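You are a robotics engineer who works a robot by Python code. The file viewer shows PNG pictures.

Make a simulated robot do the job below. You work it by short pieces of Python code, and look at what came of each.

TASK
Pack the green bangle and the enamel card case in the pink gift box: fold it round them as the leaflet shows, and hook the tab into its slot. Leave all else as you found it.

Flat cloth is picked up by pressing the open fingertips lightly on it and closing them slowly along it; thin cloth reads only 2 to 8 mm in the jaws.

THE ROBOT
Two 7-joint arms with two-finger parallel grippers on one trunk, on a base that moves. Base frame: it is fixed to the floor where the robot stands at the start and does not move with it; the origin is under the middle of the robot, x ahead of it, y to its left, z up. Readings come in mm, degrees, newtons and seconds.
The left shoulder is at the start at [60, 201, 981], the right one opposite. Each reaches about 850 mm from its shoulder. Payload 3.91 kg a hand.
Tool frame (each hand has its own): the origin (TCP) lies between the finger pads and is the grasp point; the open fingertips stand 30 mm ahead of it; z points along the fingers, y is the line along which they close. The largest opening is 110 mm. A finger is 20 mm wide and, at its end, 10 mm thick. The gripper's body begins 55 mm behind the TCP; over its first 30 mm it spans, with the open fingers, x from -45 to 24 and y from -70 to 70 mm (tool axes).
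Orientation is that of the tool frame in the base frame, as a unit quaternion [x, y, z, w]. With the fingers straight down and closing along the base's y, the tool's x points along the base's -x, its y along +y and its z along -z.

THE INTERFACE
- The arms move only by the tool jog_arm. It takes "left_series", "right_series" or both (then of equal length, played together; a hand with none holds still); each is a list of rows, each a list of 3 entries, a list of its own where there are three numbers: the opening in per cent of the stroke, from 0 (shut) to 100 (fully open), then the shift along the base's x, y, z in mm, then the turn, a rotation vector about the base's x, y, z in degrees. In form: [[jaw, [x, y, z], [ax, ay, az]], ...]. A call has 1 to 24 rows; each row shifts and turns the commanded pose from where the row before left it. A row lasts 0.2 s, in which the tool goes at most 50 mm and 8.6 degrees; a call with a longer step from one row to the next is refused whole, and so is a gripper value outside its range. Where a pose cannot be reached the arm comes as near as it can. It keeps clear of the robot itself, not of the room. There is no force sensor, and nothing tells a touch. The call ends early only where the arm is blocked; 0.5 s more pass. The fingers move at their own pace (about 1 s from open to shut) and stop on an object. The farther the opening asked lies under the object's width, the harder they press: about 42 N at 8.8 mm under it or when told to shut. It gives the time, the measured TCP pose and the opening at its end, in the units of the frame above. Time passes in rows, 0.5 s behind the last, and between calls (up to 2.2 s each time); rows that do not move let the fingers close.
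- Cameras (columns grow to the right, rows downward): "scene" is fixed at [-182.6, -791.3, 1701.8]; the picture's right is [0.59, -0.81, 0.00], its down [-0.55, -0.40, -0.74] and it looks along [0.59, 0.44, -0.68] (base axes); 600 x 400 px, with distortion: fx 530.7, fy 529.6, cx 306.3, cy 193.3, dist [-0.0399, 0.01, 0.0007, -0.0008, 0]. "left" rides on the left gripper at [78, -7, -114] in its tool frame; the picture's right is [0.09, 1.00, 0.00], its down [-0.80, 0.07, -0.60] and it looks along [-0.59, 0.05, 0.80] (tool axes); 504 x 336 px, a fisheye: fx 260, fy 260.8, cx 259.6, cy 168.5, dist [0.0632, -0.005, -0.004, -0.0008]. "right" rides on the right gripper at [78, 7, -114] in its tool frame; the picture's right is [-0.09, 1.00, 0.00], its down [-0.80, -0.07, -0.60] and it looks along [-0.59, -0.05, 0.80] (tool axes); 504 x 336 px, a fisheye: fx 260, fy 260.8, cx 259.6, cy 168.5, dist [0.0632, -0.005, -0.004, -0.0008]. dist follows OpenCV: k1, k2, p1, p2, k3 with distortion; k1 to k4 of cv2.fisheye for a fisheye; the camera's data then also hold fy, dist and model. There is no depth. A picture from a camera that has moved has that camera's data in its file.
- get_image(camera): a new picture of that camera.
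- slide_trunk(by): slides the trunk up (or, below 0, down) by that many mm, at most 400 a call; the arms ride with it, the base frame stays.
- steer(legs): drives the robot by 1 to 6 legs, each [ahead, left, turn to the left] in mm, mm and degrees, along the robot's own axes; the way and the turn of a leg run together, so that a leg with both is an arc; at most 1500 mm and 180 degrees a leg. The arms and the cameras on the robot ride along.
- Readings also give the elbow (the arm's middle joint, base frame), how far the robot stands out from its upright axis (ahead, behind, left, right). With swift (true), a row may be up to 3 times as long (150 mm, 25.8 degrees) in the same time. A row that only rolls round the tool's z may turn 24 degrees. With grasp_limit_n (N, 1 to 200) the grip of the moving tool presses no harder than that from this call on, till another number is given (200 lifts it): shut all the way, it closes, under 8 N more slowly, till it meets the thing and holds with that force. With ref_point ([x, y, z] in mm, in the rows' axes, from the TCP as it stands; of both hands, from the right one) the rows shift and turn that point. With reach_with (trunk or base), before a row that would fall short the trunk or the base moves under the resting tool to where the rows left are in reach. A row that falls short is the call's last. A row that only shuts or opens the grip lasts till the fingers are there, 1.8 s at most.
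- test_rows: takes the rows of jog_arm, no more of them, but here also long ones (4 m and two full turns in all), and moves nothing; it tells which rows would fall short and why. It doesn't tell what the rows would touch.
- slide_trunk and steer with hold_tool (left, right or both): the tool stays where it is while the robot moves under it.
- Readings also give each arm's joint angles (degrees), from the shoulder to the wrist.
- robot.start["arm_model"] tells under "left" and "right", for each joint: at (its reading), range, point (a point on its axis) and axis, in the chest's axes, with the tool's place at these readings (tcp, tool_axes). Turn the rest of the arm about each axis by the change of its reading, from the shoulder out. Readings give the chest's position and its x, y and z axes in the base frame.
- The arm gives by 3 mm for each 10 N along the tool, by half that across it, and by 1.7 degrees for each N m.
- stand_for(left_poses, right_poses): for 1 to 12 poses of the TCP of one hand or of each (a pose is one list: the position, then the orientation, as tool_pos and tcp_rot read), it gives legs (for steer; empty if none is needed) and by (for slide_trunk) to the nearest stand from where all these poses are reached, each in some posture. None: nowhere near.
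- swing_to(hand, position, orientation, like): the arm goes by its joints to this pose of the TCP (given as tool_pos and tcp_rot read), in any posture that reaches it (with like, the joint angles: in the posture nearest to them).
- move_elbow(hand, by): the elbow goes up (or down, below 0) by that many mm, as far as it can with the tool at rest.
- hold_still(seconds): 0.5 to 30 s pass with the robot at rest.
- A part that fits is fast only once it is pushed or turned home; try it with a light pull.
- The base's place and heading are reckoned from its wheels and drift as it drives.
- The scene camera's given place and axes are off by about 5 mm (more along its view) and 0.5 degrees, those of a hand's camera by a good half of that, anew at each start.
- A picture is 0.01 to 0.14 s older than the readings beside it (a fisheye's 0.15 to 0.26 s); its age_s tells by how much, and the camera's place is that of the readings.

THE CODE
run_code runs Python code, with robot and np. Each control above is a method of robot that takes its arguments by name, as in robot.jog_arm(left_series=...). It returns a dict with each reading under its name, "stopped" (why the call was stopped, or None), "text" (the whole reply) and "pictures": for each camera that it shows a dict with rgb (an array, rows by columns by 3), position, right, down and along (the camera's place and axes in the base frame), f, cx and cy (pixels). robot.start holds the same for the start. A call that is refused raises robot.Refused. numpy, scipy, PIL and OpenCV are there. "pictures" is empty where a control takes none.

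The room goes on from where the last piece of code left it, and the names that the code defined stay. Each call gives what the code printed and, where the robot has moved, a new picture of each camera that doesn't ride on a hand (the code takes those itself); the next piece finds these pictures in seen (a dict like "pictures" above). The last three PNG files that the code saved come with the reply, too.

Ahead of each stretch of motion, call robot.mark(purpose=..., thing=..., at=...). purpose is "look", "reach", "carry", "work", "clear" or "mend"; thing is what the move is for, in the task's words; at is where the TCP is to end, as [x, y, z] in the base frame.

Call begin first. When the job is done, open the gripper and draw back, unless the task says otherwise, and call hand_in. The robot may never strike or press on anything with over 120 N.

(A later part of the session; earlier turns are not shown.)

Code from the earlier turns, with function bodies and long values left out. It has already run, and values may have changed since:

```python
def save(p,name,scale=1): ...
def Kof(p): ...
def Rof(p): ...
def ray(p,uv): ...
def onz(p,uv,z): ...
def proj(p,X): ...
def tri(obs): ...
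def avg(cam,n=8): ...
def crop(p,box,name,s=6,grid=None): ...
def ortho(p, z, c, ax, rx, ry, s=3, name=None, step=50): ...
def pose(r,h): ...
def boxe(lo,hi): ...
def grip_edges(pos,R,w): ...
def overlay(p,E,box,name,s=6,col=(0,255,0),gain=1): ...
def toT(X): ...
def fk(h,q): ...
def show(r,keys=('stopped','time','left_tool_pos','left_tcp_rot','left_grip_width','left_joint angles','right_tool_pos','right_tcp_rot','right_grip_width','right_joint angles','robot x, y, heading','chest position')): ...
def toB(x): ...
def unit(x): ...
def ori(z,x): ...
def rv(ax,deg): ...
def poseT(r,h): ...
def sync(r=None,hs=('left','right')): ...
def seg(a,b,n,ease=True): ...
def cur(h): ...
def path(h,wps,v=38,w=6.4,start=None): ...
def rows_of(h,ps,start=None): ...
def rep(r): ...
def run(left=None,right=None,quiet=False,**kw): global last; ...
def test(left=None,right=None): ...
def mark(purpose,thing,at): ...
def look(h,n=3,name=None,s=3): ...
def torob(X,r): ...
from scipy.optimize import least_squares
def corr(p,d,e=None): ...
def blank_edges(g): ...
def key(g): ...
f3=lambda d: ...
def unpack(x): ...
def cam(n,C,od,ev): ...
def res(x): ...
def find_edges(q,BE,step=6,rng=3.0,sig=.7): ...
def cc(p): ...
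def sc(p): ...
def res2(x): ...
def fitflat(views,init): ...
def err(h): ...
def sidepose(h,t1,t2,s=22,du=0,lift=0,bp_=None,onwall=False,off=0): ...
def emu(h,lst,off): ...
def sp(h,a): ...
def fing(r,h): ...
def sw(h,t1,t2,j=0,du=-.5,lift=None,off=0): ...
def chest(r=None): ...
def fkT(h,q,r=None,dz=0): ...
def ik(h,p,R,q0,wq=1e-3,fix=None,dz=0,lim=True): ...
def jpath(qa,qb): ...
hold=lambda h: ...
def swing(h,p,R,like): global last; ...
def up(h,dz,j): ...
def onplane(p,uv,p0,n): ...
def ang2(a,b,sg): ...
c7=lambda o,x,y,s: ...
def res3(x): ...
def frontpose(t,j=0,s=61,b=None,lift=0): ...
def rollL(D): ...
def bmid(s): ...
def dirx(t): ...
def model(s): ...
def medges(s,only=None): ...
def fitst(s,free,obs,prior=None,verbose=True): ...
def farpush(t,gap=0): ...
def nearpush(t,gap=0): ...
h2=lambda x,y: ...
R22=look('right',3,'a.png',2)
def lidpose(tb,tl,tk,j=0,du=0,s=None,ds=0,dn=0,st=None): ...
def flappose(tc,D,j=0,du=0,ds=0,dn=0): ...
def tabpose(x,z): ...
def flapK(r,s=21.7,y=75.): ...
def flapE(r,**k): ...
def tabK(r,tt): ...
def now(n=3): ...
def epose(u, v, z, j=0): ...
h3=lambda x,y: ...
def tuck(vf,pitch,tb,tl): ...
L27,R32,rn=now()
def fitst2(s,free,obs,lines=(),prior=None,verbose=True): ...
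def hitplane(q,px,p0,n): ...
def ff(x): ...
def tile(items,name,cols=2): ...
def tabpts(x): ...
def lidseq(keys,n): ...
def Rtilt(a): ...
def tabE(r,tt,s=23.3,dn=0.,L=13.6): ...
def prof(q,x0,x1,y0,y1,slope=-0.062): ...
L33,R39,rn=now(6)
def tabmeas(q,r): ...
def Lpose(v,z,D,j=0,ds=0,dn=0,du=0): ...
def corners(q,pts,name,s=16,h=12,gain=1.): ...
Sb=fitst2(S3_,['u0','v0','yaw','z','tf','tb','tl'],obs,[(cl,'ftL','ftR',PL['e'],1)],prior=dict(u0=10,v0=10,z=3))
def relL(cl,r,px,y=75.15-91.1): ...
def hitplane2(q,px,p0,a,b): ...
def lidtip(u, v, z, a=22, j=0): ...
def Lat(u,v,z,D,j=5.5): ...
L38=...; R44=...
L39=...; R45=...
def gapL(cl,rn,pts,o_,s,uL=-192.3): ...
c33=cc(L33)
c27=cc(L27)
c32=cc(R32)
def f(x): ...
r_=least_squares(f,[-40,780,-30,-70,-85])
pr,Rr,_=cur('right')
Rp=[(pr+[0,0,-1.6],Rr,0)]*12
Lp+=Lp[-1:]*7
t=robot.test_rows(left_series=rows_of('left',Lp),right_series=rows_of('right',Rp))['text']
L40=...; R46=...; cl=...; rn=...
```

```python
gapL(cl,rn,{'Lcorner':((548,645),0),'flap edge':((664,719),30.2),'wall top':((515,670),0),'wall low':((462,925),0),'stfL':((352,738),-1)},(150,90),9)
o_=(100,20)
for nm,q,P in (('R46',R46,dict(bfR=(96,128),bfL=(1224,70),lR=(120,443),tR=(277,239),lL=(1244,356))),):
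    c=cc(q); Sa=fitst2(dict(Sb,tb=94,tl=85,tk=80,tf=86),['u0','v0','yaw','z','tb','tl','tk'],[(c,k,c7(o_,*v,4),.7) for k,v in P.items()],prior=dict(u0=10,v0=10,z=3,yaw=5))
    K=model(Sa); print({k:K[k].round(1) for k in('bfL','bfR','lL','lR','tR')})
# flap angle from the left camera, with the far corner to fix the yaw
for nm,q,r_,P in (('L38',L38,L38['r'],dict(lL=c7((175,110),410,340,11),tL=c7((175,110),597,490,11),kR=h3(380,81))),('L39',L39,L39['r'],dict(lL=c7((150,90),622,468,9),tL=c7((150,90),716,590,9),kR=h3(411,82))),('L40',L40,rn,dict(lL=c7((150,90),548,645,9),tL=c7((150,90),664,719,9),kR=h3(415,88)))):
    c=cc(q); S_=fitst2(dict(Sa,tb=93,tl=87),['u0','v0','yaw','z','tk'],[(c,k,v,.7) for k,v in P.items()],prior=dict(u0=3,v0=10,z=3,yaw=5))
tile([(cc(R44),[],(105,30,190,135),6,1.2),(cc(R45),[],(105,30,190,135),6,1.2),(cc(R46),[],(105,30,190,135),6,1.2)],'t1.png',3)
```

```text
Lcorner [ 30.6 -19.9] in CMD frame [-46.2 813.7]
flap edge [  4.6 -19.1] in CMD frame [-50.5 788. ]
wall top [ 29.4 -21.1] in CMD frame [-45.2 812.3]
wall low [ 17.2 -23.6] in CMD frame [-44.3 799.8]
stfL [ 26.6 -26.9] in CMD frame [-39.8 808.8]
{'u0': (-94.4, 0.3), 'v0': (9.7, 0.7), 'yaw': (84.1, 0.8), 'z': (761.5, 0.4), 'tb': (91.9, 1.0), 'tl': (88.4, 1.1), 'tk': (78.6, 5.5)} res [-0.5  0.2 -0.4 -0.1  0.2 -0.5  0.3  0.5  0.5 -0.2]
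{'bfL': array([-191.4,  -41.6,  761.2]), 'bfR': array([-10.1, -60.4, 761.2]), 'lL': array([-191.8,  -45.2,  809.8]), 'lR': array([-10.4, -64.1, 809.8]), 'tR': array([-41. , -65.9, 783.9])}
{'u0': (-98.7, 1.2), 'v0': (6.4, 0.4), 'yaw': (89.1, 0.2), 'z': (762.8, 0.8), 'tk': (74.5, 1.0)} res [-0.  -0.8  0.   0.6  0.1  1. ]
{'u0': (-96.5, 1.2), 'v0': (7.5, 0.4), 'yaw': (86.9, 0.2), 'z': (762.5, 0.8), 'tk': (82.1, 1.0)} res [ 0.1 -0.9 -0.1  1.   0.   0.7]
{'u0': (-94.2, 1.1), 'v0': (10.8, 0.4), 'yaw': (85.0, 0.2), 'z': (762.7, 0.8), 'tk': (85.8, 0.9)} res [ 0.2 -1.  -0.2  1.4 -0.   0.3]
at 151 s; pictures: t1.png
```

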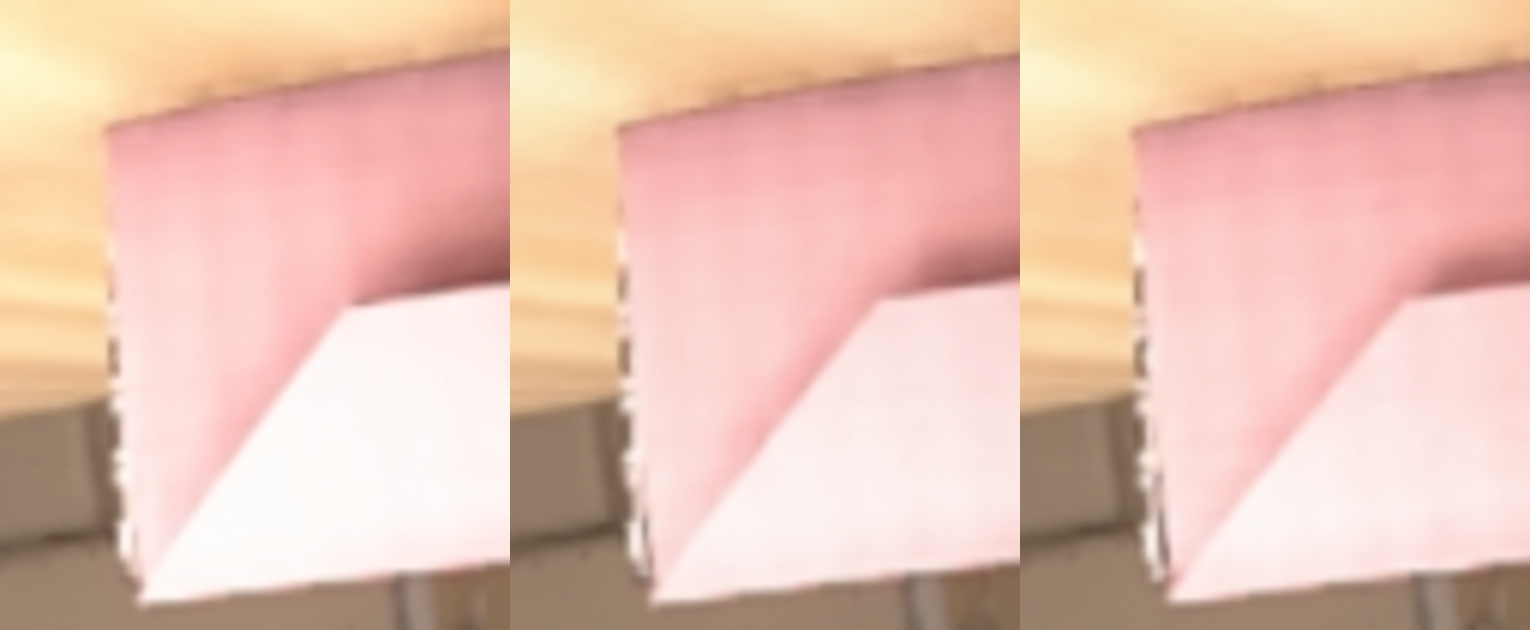

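```python
pr,Rr,_=cur('right')
Rp=[(pr+[0,0,-2.0],Rr,0)]*15
Lp=[Lat(-145,-71,783.3,262),Lat(-145,-71,781,262)]+path('left',[Lat(-145,-65.3,781,262)+(3,)],start=Lat(-145,-71,781,262)); Lp+=Lp[-1:]*10
t=robot.test_rows(left_series=rows_of('left',Lp),right_series=rows_of('right',Rp))['text']; print(t,len(Lp))
if t.startswith('every row'):
    mark('work','tab of the pink gift box',Lp[-1][0])
    r=run(Lp,Rp)
    L41,R47,rn=now(8)
    cl,cr=cc(L41),cc(R47)
    save(L41,'L41.png',3)
    overlay(cl,[],(150,90,270,200),'o1.png',9,gain=1.4)
    overlay(cr,[],(100,20,490,175),'o2.png',4,gain=1.1)
```

```text
every row is in reach 15
left T [-147.   -66.7  781.9] err [-2.  -1.4  0.9] [0.2 0.1 0.1] w 5.6 q [-64.1, 95.8, -39.1, 93.5, 57.2, -59.7, -164.6]
right T [-86.1 -73.1 831.2] err [-0.4 -0.7  7.8] [ 0.8 -0.4 -0.3] w 0.1 q [7.2, 68.1, -1.1, 55.9, 52.2, 73.4, -121.7]
t 154.0 chest [-714.6   -6.9  976.8]
right now [-87.6 -72.8 830. ] err [-1.9 -0.3  6.6] [ 0.9 -0.4 -0.3]
left now [-145.9  -67.8  780.3] err [-0.9 -2.5 -0.7] [0.3 0.1 0.1]
at 154 s; pictures: scene, L41.png, o1.png, o2.png
```

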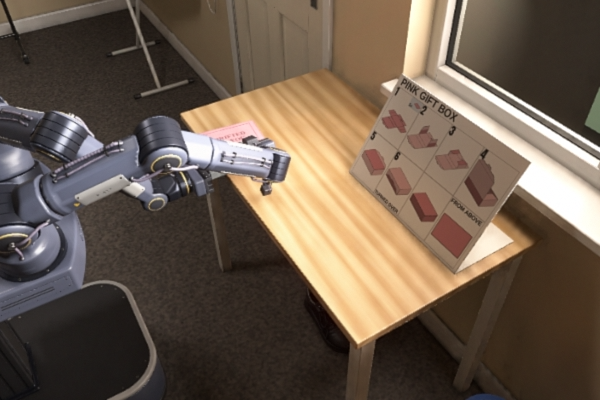

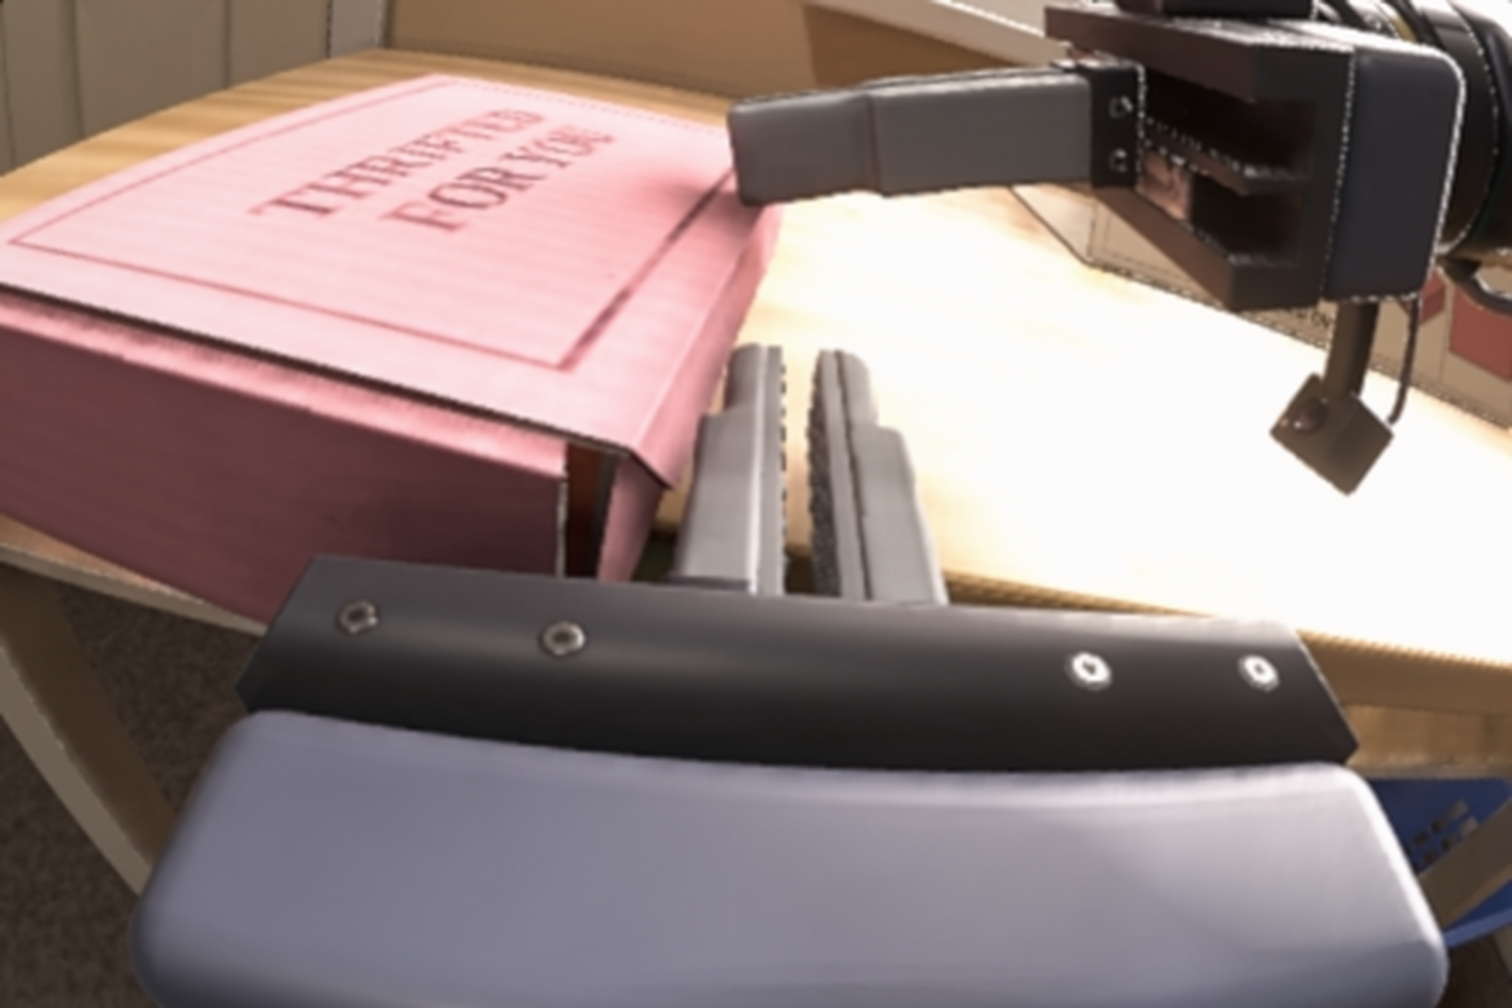

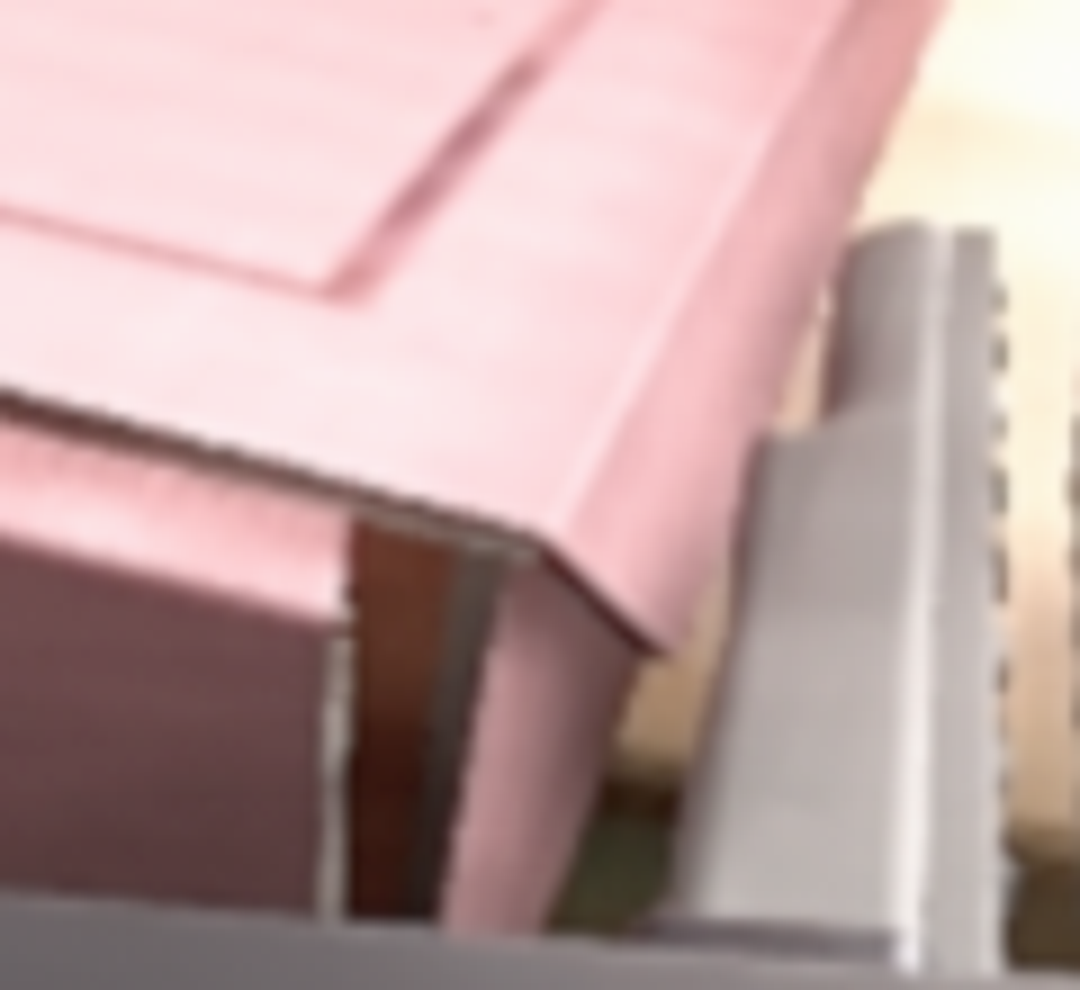

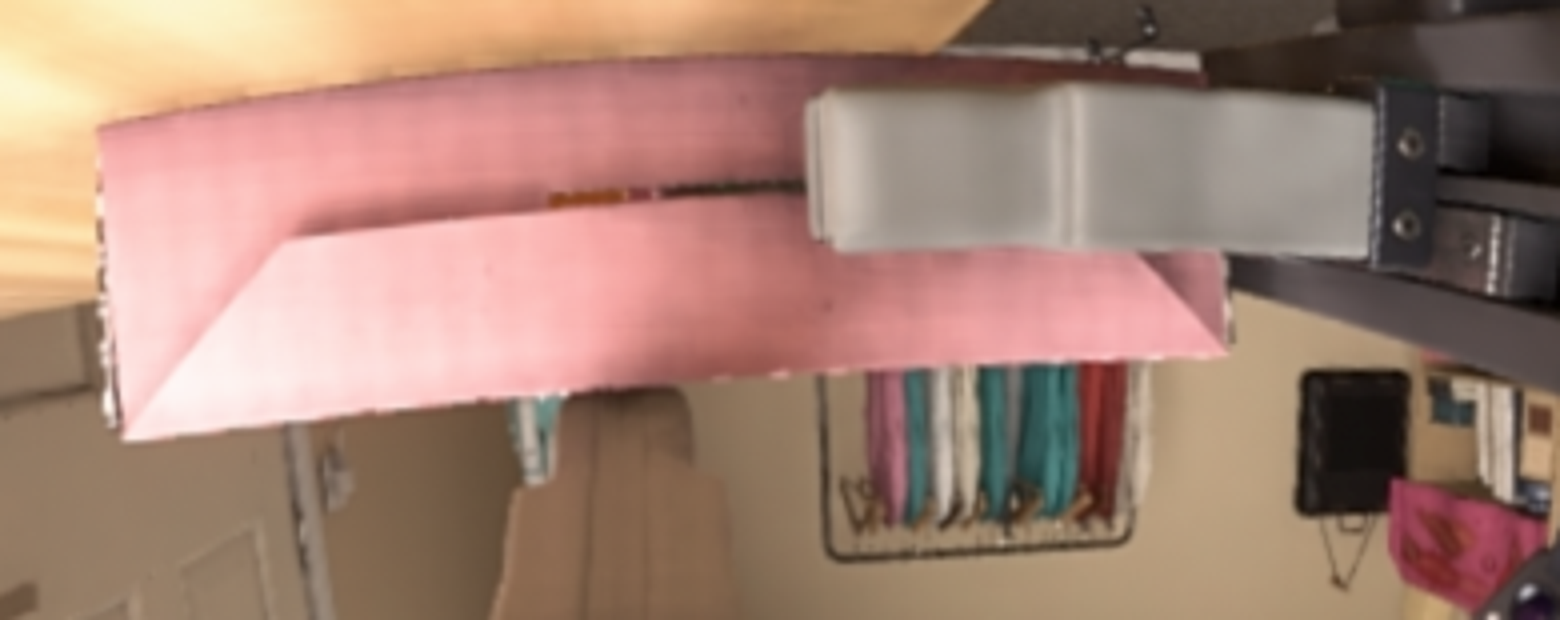

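```python
gapL(cl,rn,{'Lcorner':((540,535),0),'flap edge':((660,655),30.2),'wall top':((508,562),0),'wall low':((442,925),0),'stfL':((345,625),-1)},(150,90),9)
S_=fitst2(dict(Sa,tb=93,tl=87),['u0','v0','yaw','z','tk'],[(cl,k,v,.7) for k,v in dict(lL=c7((150,90),540,535,9),tL=c7((150,90),660,655,9),kR=h3(437,75)).items()],prior=dict(u0=3,v0=10,z=3,yaw=5))
K=model(S_); print({k:K[k].round(1) for k in('bfL','bfR','bbL','bbR','lL','lR','tL')})
S16=avg('scene',8); crop(S16,(190,100,310,210),'S16.png',9)
```

```text
Lcorner [ 34.4 -20.3] in CMD frame [-40.6 812.4]
flap edge [  7.9 -19.4] in CMD frame [-45.  786.2]
wall top [ 33.2 -21.4] in CMD frame [-39.6 811.1]
wall low [ 16.1 -24.6] in CMD frame [-38.7 793.7]
stfL [ 30.8 -27.1] in CMD frame [-34.3 807.9]
{'u0': (-92.9, 1.1), 'v0': (11.2, 0.4), 'yaw': (83.0, 0.2), 'z': (762.5, 0.8), 'tk': (88.0, 0.9)} res [ 0.1 -0.3 -0.1  0.6 -0.   0. ]
{'bfL': array([-190.8,  -38.2,  762.2]), 'bfR': array([ -9.9, -60.6, 762.2]), 'bbL': array([-175.8,   83. ,  762.8]), 'bbR': array([  5.1,  60.6, 762.8]), 'lL': array([-191.4,  -42.9,  811.4]), 'lR': array([-10.5, -65.2, 811.4]), 'tL': array([-161.5,  -47.4,  785. ])}
at 154 s; pictures: S16.png
```

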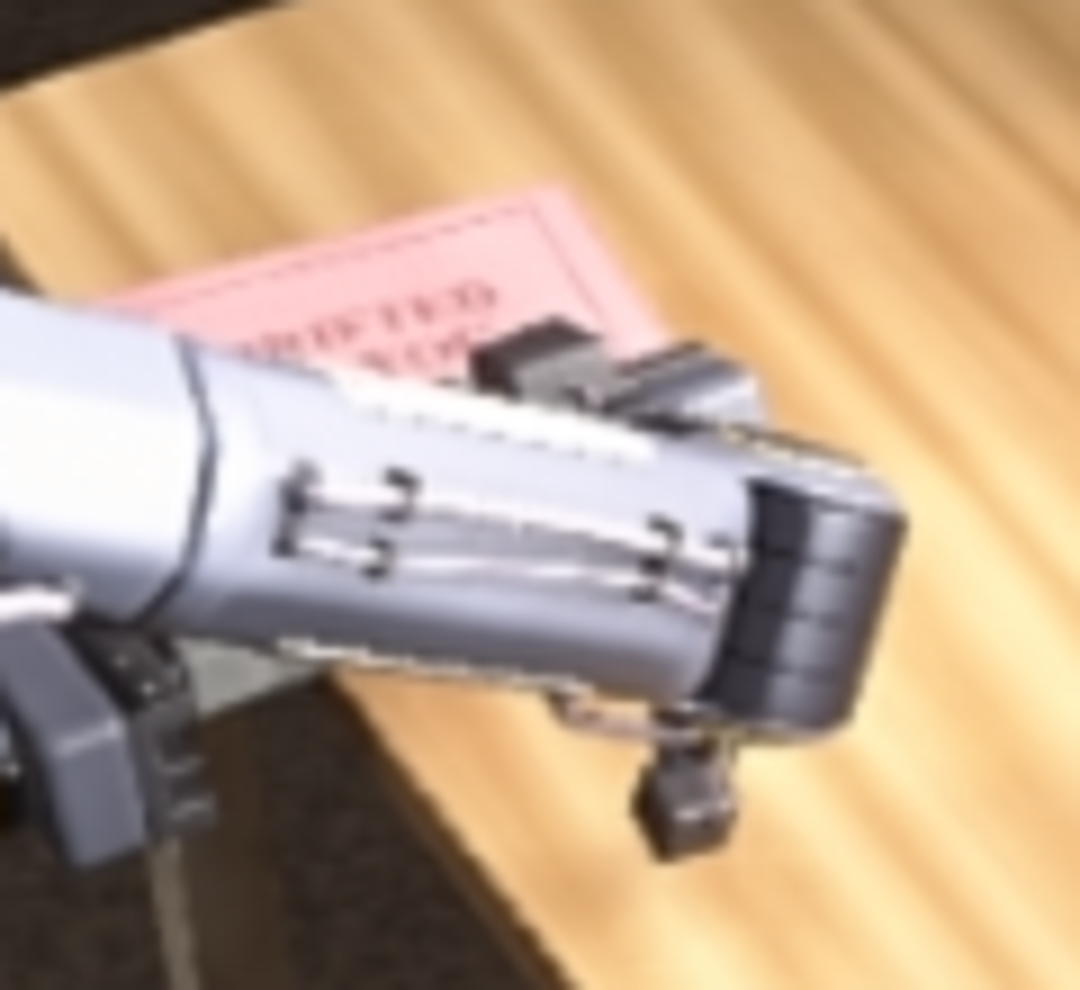

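```python
pr,Rr,_=cur('right')
Lp=path('left',[Lat(-150,-80,781,262)+(3,)])
Rp=[(pr+[0,0,d],Rr,0) for d in (0,2,4.5)]
mark('clear','tab of the pink gift box',Lp[-1][0])
r=run(Lp,Rp)
L42,R48,rn=now(8)
cl,cr=cc(L42),cc(R48)
save(L42,'L42.png',3)
overlay(cl,[],(130,90,250,200),'o1.png',9,gain=1.4)
overlay(cr,[],(100,20,490,175),'o2.png',4,gain=1.1)
```

```text
left T [-149.5  -82.4  780.7] err [ 0.5 -2.4 -0.3] [0.2 0.1 0.1] w 6.1 q [-65.3, 96.0, -38.1, 91.9, 59.5, -59.4, -167.1]
right T [-87.1 -72.4 830.1] err [-1.4  0.1  2.2] [ 0.3 -0.2 -0.4] w 0.1 q [7.1, 67.5, -1.2, 56.7, 52.0, 73.1, -121.6]
t 155.1 chest [-714.1   -6.8  976.7]
right now [-87.6 -72.2 829.9] err [-1.9  0.3  1.9] [ 0.5 -0.2 -0.3]
left now [-149.6  -81.   780.4] err [ 0.4 -1.  -0.6] [0.2 0.  0.1]
at 155 s; pictures: scene, L42.png, o1.png, o2.png
```

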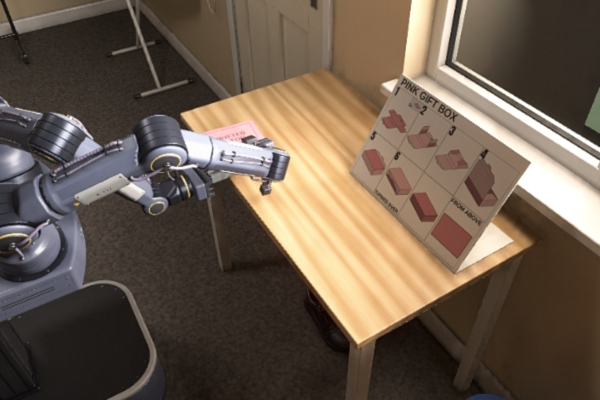

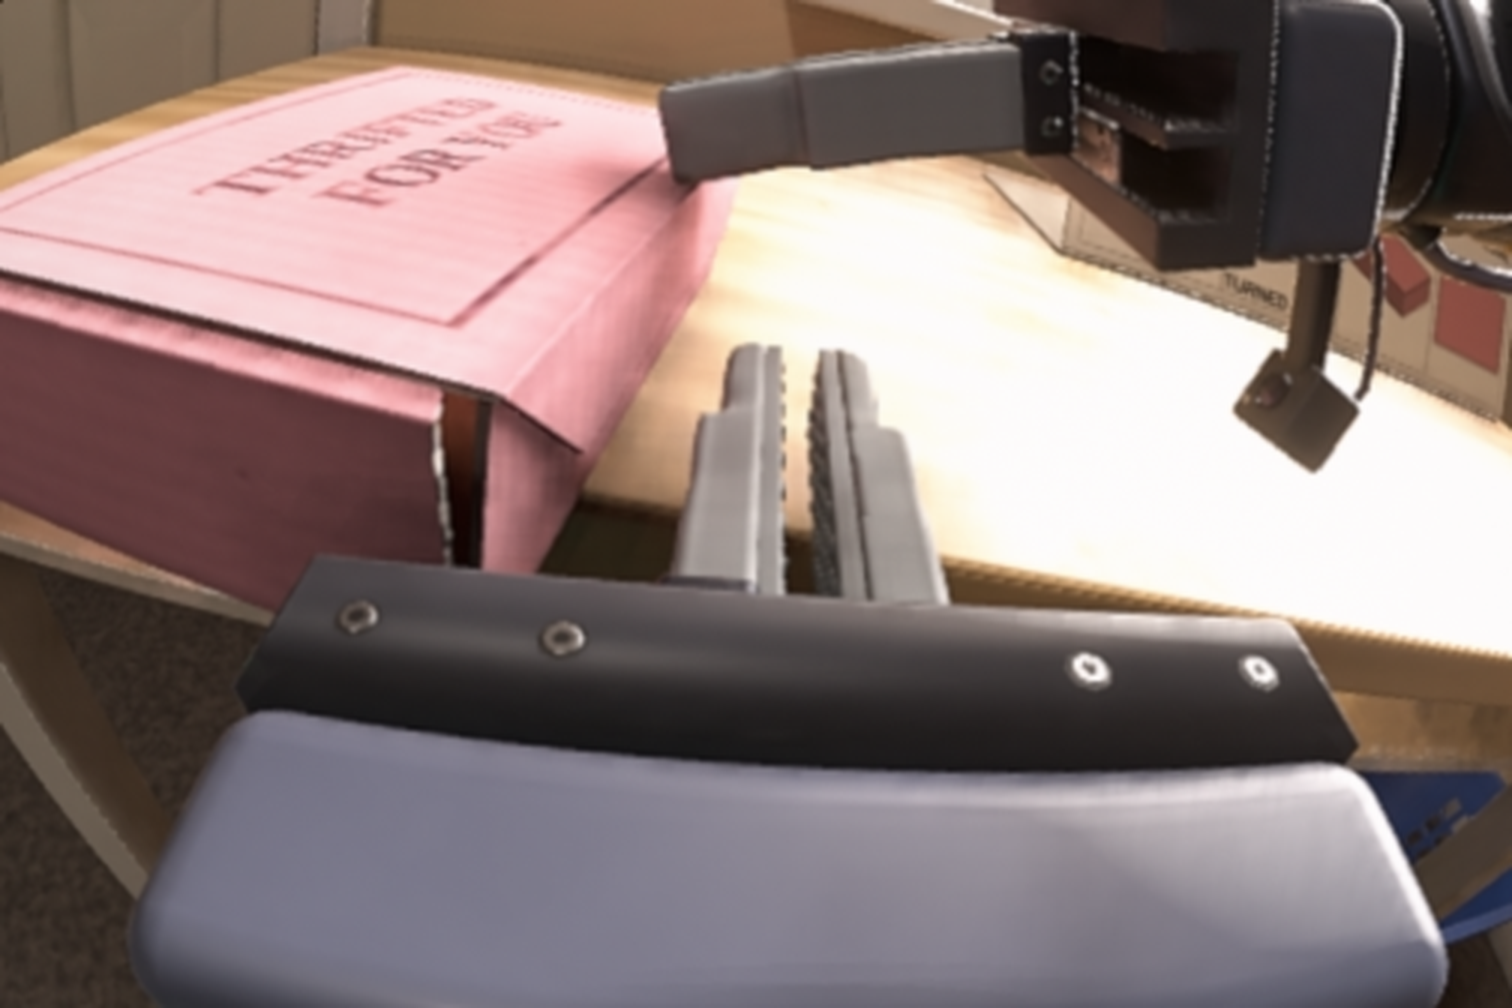

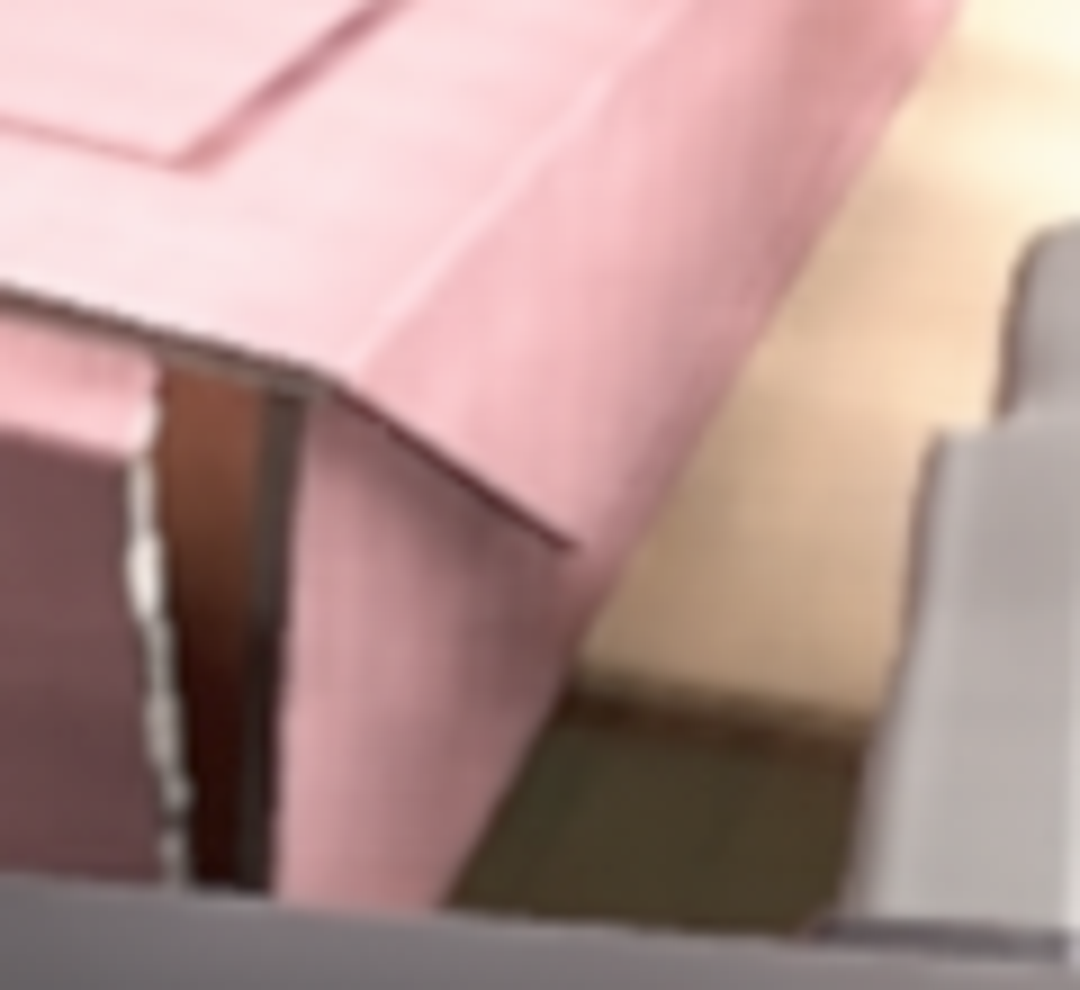

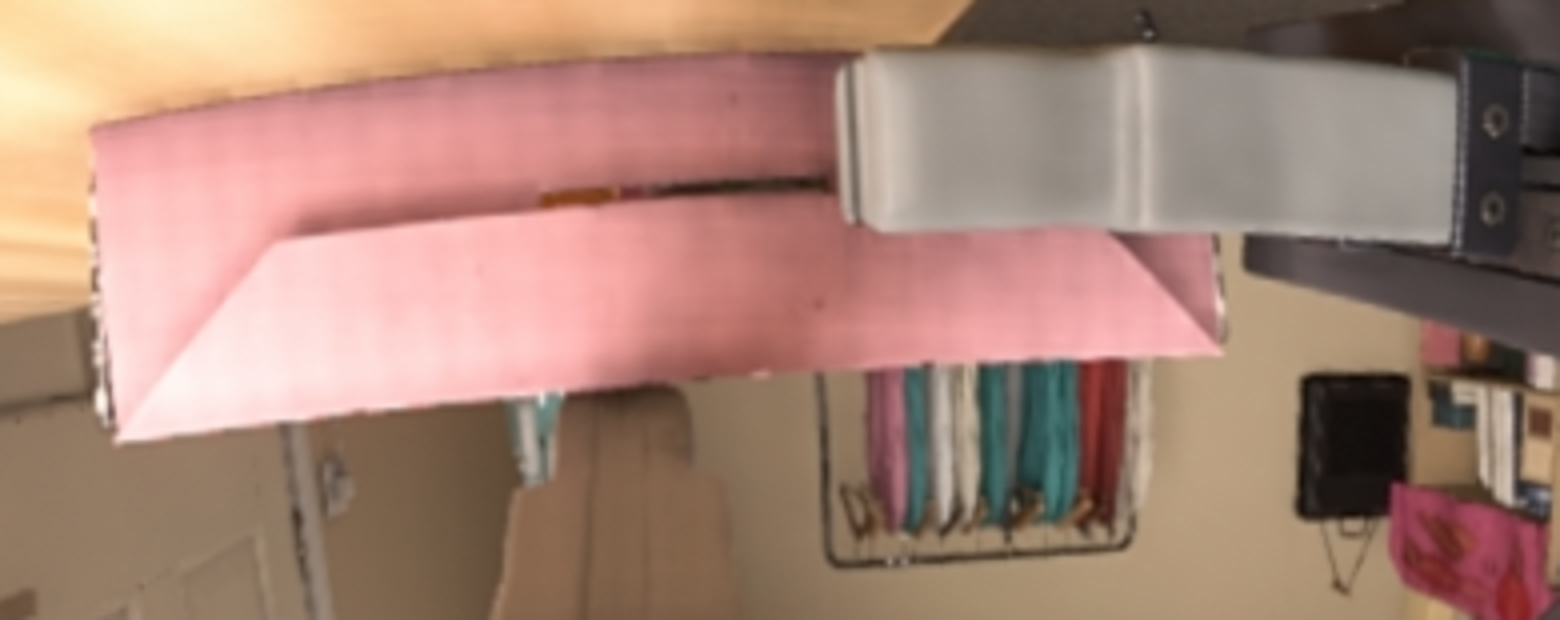

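```python
S4_=fitst2(S_,['u0','v0','yaw','z','tk'],[(cl,k,v,.7) for k,v in dict(lL=c7((130,90),325,372,9),tL=c7((130,90),572,546,9),kR=h3(397,66)).items()],prior=dict(u0=3,v0=10,z=3,yaw=5))
gapL(cl,rn,{'Lcorner':((325,372),0),'flap edge':((572,546),30.2),'wall top':((303,400),0),'wall low':((273,890),0),'stfL':((140,460),-1),'side low':((178,880),-1)},(130,90),9,uL=-191)
```

```text
{'u0': (-92.9, 1.3), 'v0': (13.9, 0.6), 'yaw': (83.3, 0.2), 'z': (763.7, 0.8), 'tk': (86.6, 1.0)} res [ 0.  -0.1 -0.   0.2  0.   0.2]
Lcorner [ 37.  -35.6] in CMD frame [-39.8 812.8]
flap edge [ 10.  -34.3] in CMD frame [-44.6 786.3]
wall top [ 35.7 -36.5] in CMD frame [-39.  811.5]
wall low [ 11.7 -41.1] in CMD frame [-37.7 787.1]
stfL [ 33.4 -42.9] in CMD frame [-32.9 808.3]
side low [ 12.7 -44.9] in CMD frame [-33.8 787.5]
at 155 s; pictures: none, as the robot has not moved
```

```python
pr,Rr,_=cur('right')
Rp=[(pr+[0,0,d],Rr,0) for d in (2.5,5,9)]
mark('clear','lid of the pink gift box',Rp[-1][0])
r=run(None,Rp)
L43,R49,rn=now(8)
cl,cr=cc(L43),cc(R49)
save(L43,'L43.png',3)
overlay(cl,[],(130,90,250,200),'o1.png',9,gain=1.4)
overlay(cr,[],(100,5,490,160),'o2.png',4,gain=1.1)
```

```text
left T [-149.4  -82.2  780.9] err [ 0.6 -2.2 -0.1] [0.2 0.1 0.1] w 6.1 q [-65.3, 95.9, -38.1, 92.1, 59.5, -59.4, -167.1]
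right T [-87.5 -71.6 837.5] err [-1.8  0.9  0.6] [-0.  -0.1 -0.2] w 0.1 q [5.9, 66.6, -3.0, 57.0, 53.2, 73.7, -121.3]
t 155.9 chest [-713.9   -6.8  976.3]
right now [-89.  -71.2 837.1] err [-3.3  1.3  0.2] [-0.  -0.2 -0.3]
left now [-149.5  -80.8  780.6] err [ 0.5 -0.8 -0.4] [0.2 0.  0.1]
at 156 s; pictures: scene, L43.png, o1.png, o2.png
```

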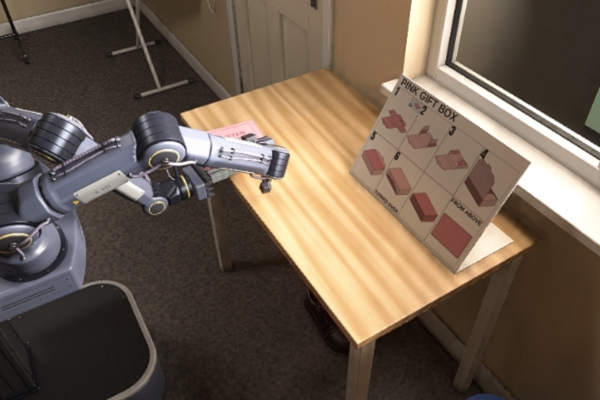

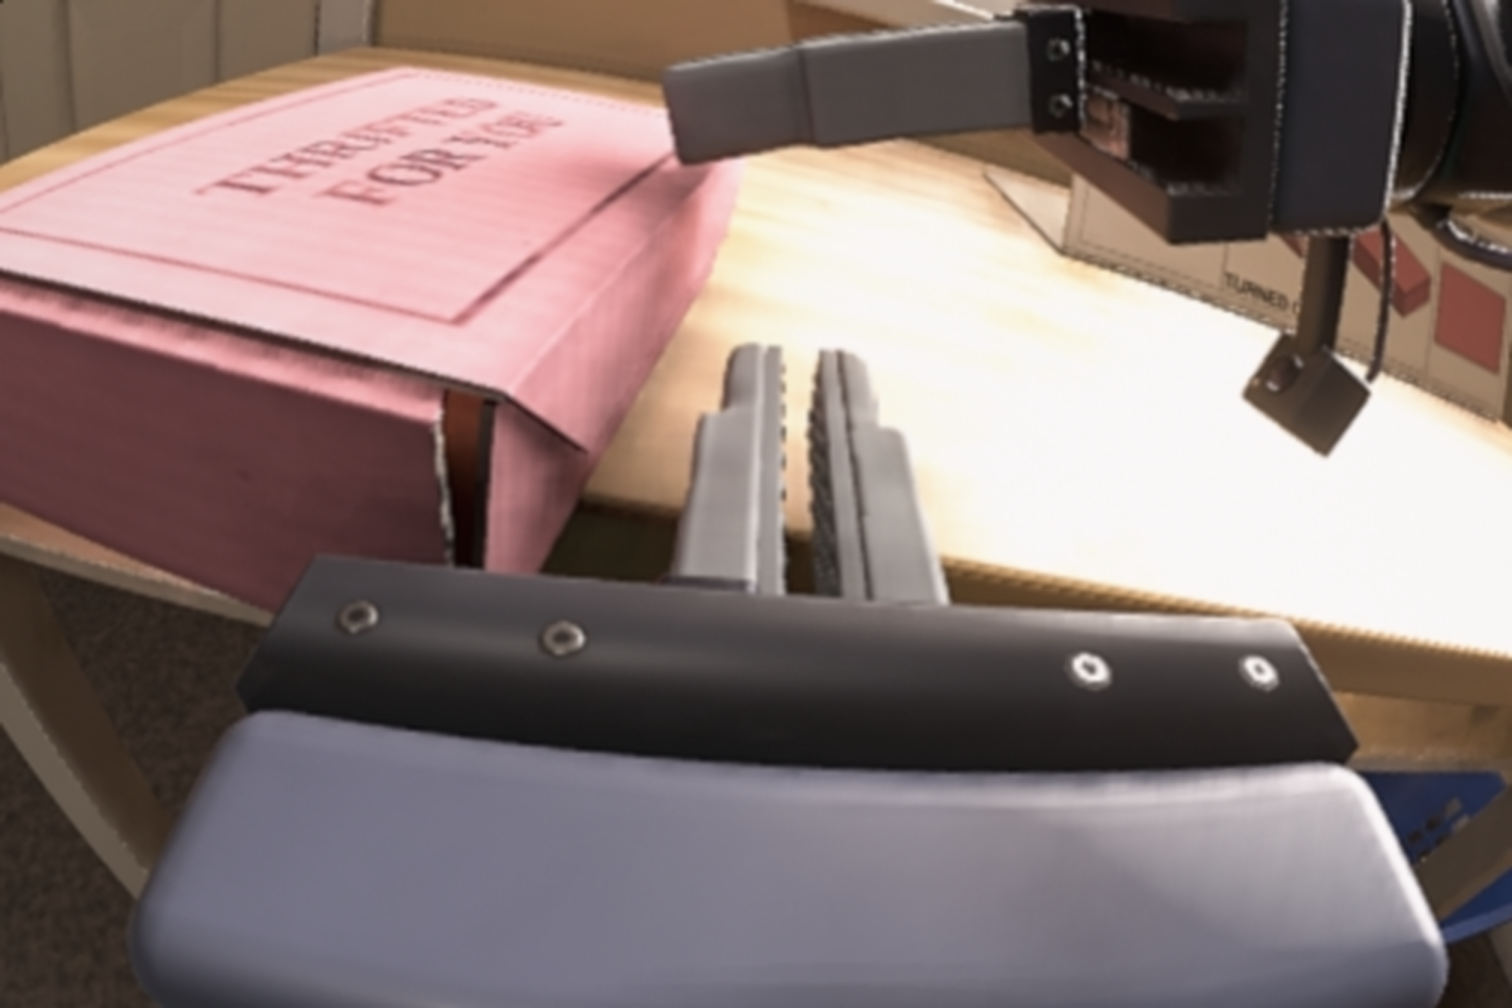

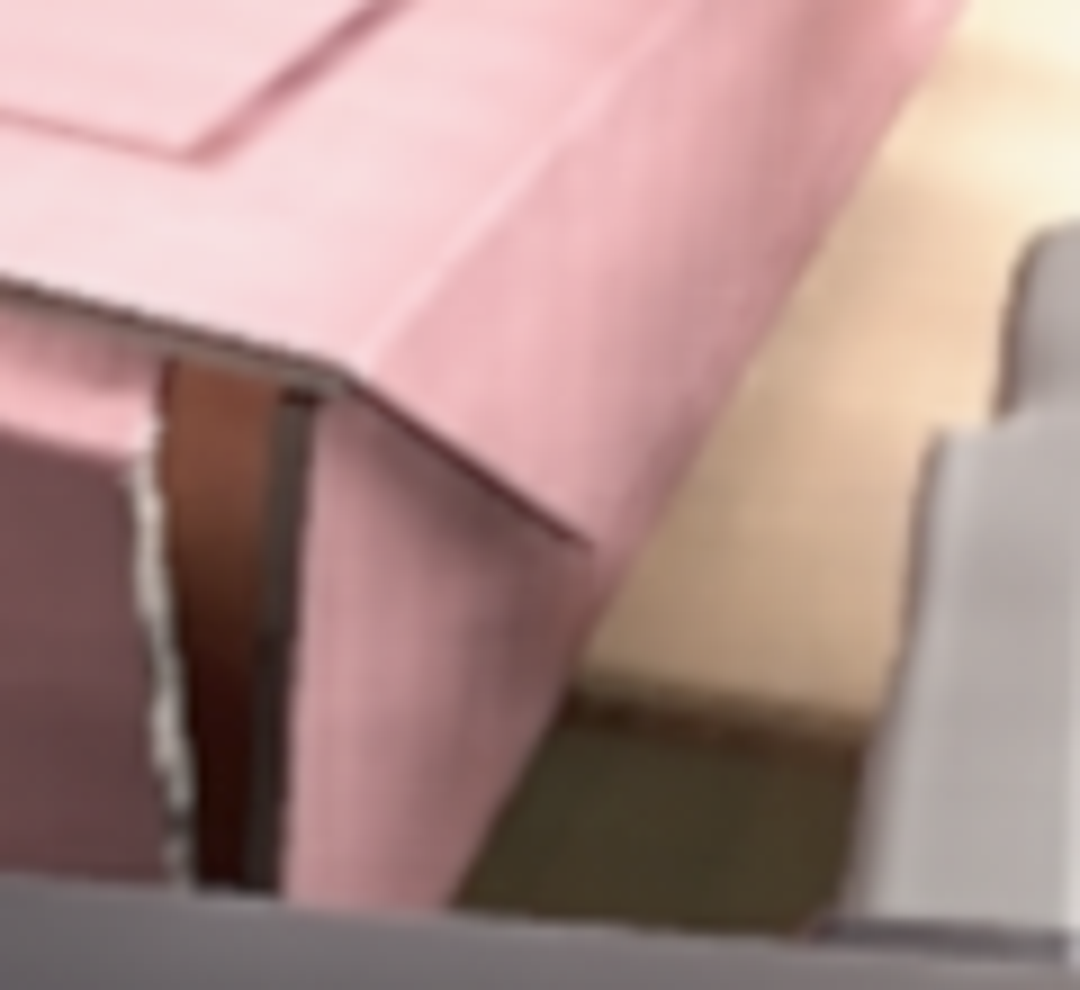

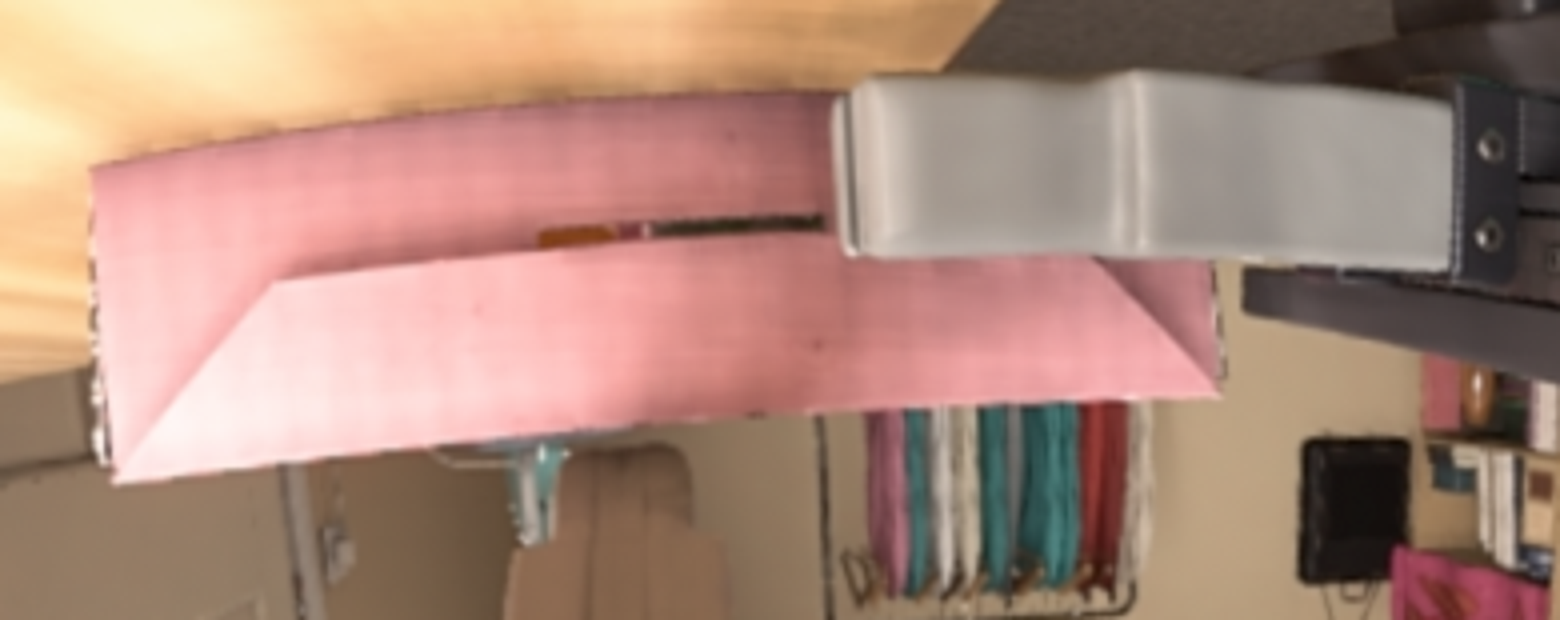

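```python
Lp=path('left',[Lat(-226,-82,783,262)+(2,),Lat(-244,-58,785,262,15)+(1,),Lat(-244,-15,785,262,40)+(1,),Lat(-238,12,785,262,45)+(1,),Lat(-226,22,785,262,45)+(1,)],v=48)
n0=len(Lp)
Lp2=path('left',[Lat(-212,22,785,262,45)+(2,),Lat(-128,22,785,262,45)+(6,),Lat(-122,22,785,262,45)+(1,)],start=Lp[-1])
pr,Rr,_=cur('right')
Rp=path('right',[(pr+[-4,-22,22],Rr,10,1),((-130,-190,935),Rtilt(30),100,5)],v=45)
n=max(len(Lp),len(Rp)); Lp+=Lp[-1:]*(n-len(Lp)); Rp+=Rp[-1:]*(n-len(Rp))
for a,b in zip(Lp,Rp): print(a[0].round(1),a[2],b[0].round(1))
test(Lp+Lp2,Rp+Rp[-1:]*len(Lp2))
```

```text
[-188.  -81.  782.] 5.5 [-89.7 -94.5 858.9]
[-226.  -82.  783.] 5.5 [ -95.7 -108.6  870.2]
[-244.  -58.  785.] 15.0 [-104.7 -130.1  887.3]
[-244.  -15.  785.] 40.0 [-115.  -154.4  906.6]
[-238.   12.  785.] 45.0 [-124.  -175.9  923.8]
[-226.   22.  785.] 45.0 [-130. -190.  935.]
every row is in reach
at 156 s; pictures: scene
```

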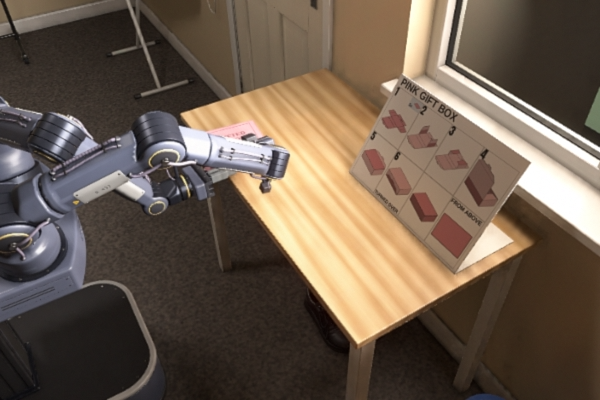

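```python
mark('reach','pink gift box',Lp[-1][0])
r=run(Lp,Rp)
if not r.get('stopped'):
    mark('carry','pink gift box',Lp2[-1][0])
    r=run(Lp2,None)
L44,R50,rn=now(8)
save(L44,'L44.png',3); save(R50,'R50.png',3)
S17=avg('scene',8); crop(S17,(190,80,330,200),'S17.png',8)
```

```text
left T [-227.9   21.7  783.5] err [-1.9 -0.3 -1.5] [ 0.2  0.  -0.1] w 49.2 q [-68.2, 96.3, -38.2, 116.9, 52.4, -71.8, -145.0]
right T [-132.  -189.9  936.7] err [-2.   0.1  1.7] [ 0.4  0.1 -0.3] w 109.8 q [10.0, 47.2, -7.4, 64.9, 44.2, 83.6, -116.6]
t 157.6 chest [-715.4   -6.8  975. ]
left T [-123.7   21.7  784.7] err [-1.7 -0.3 -0.3] [ 0.1  0.  -0.2] w 49.2 q [-58.0, 96.6, -47.6, 100.6, 44.4, -61.6, -148.7]
right T [-131.8 -189.6  936.3] err [-1.8  0.4  1.3] [ 0.4  0.1 -0.3] w 109.8 q [10.0, 47.2, -7.4, 64.9, 44.2, 83.6, -116.7]
t 159.7 chest [-715.2   -6.7  975. ]
right now [-133.2 -189.6  935.5] err [-3.2  0.4  0.5] [ 0.3  0.1 -0.2]
left now [-121.1   21.5  784.1] err [ 0.9 -0.5 -0.9] [0.4 0.  0. ]
at 160 s; pictures: scene, L44.png, R50.png, S17.png
```

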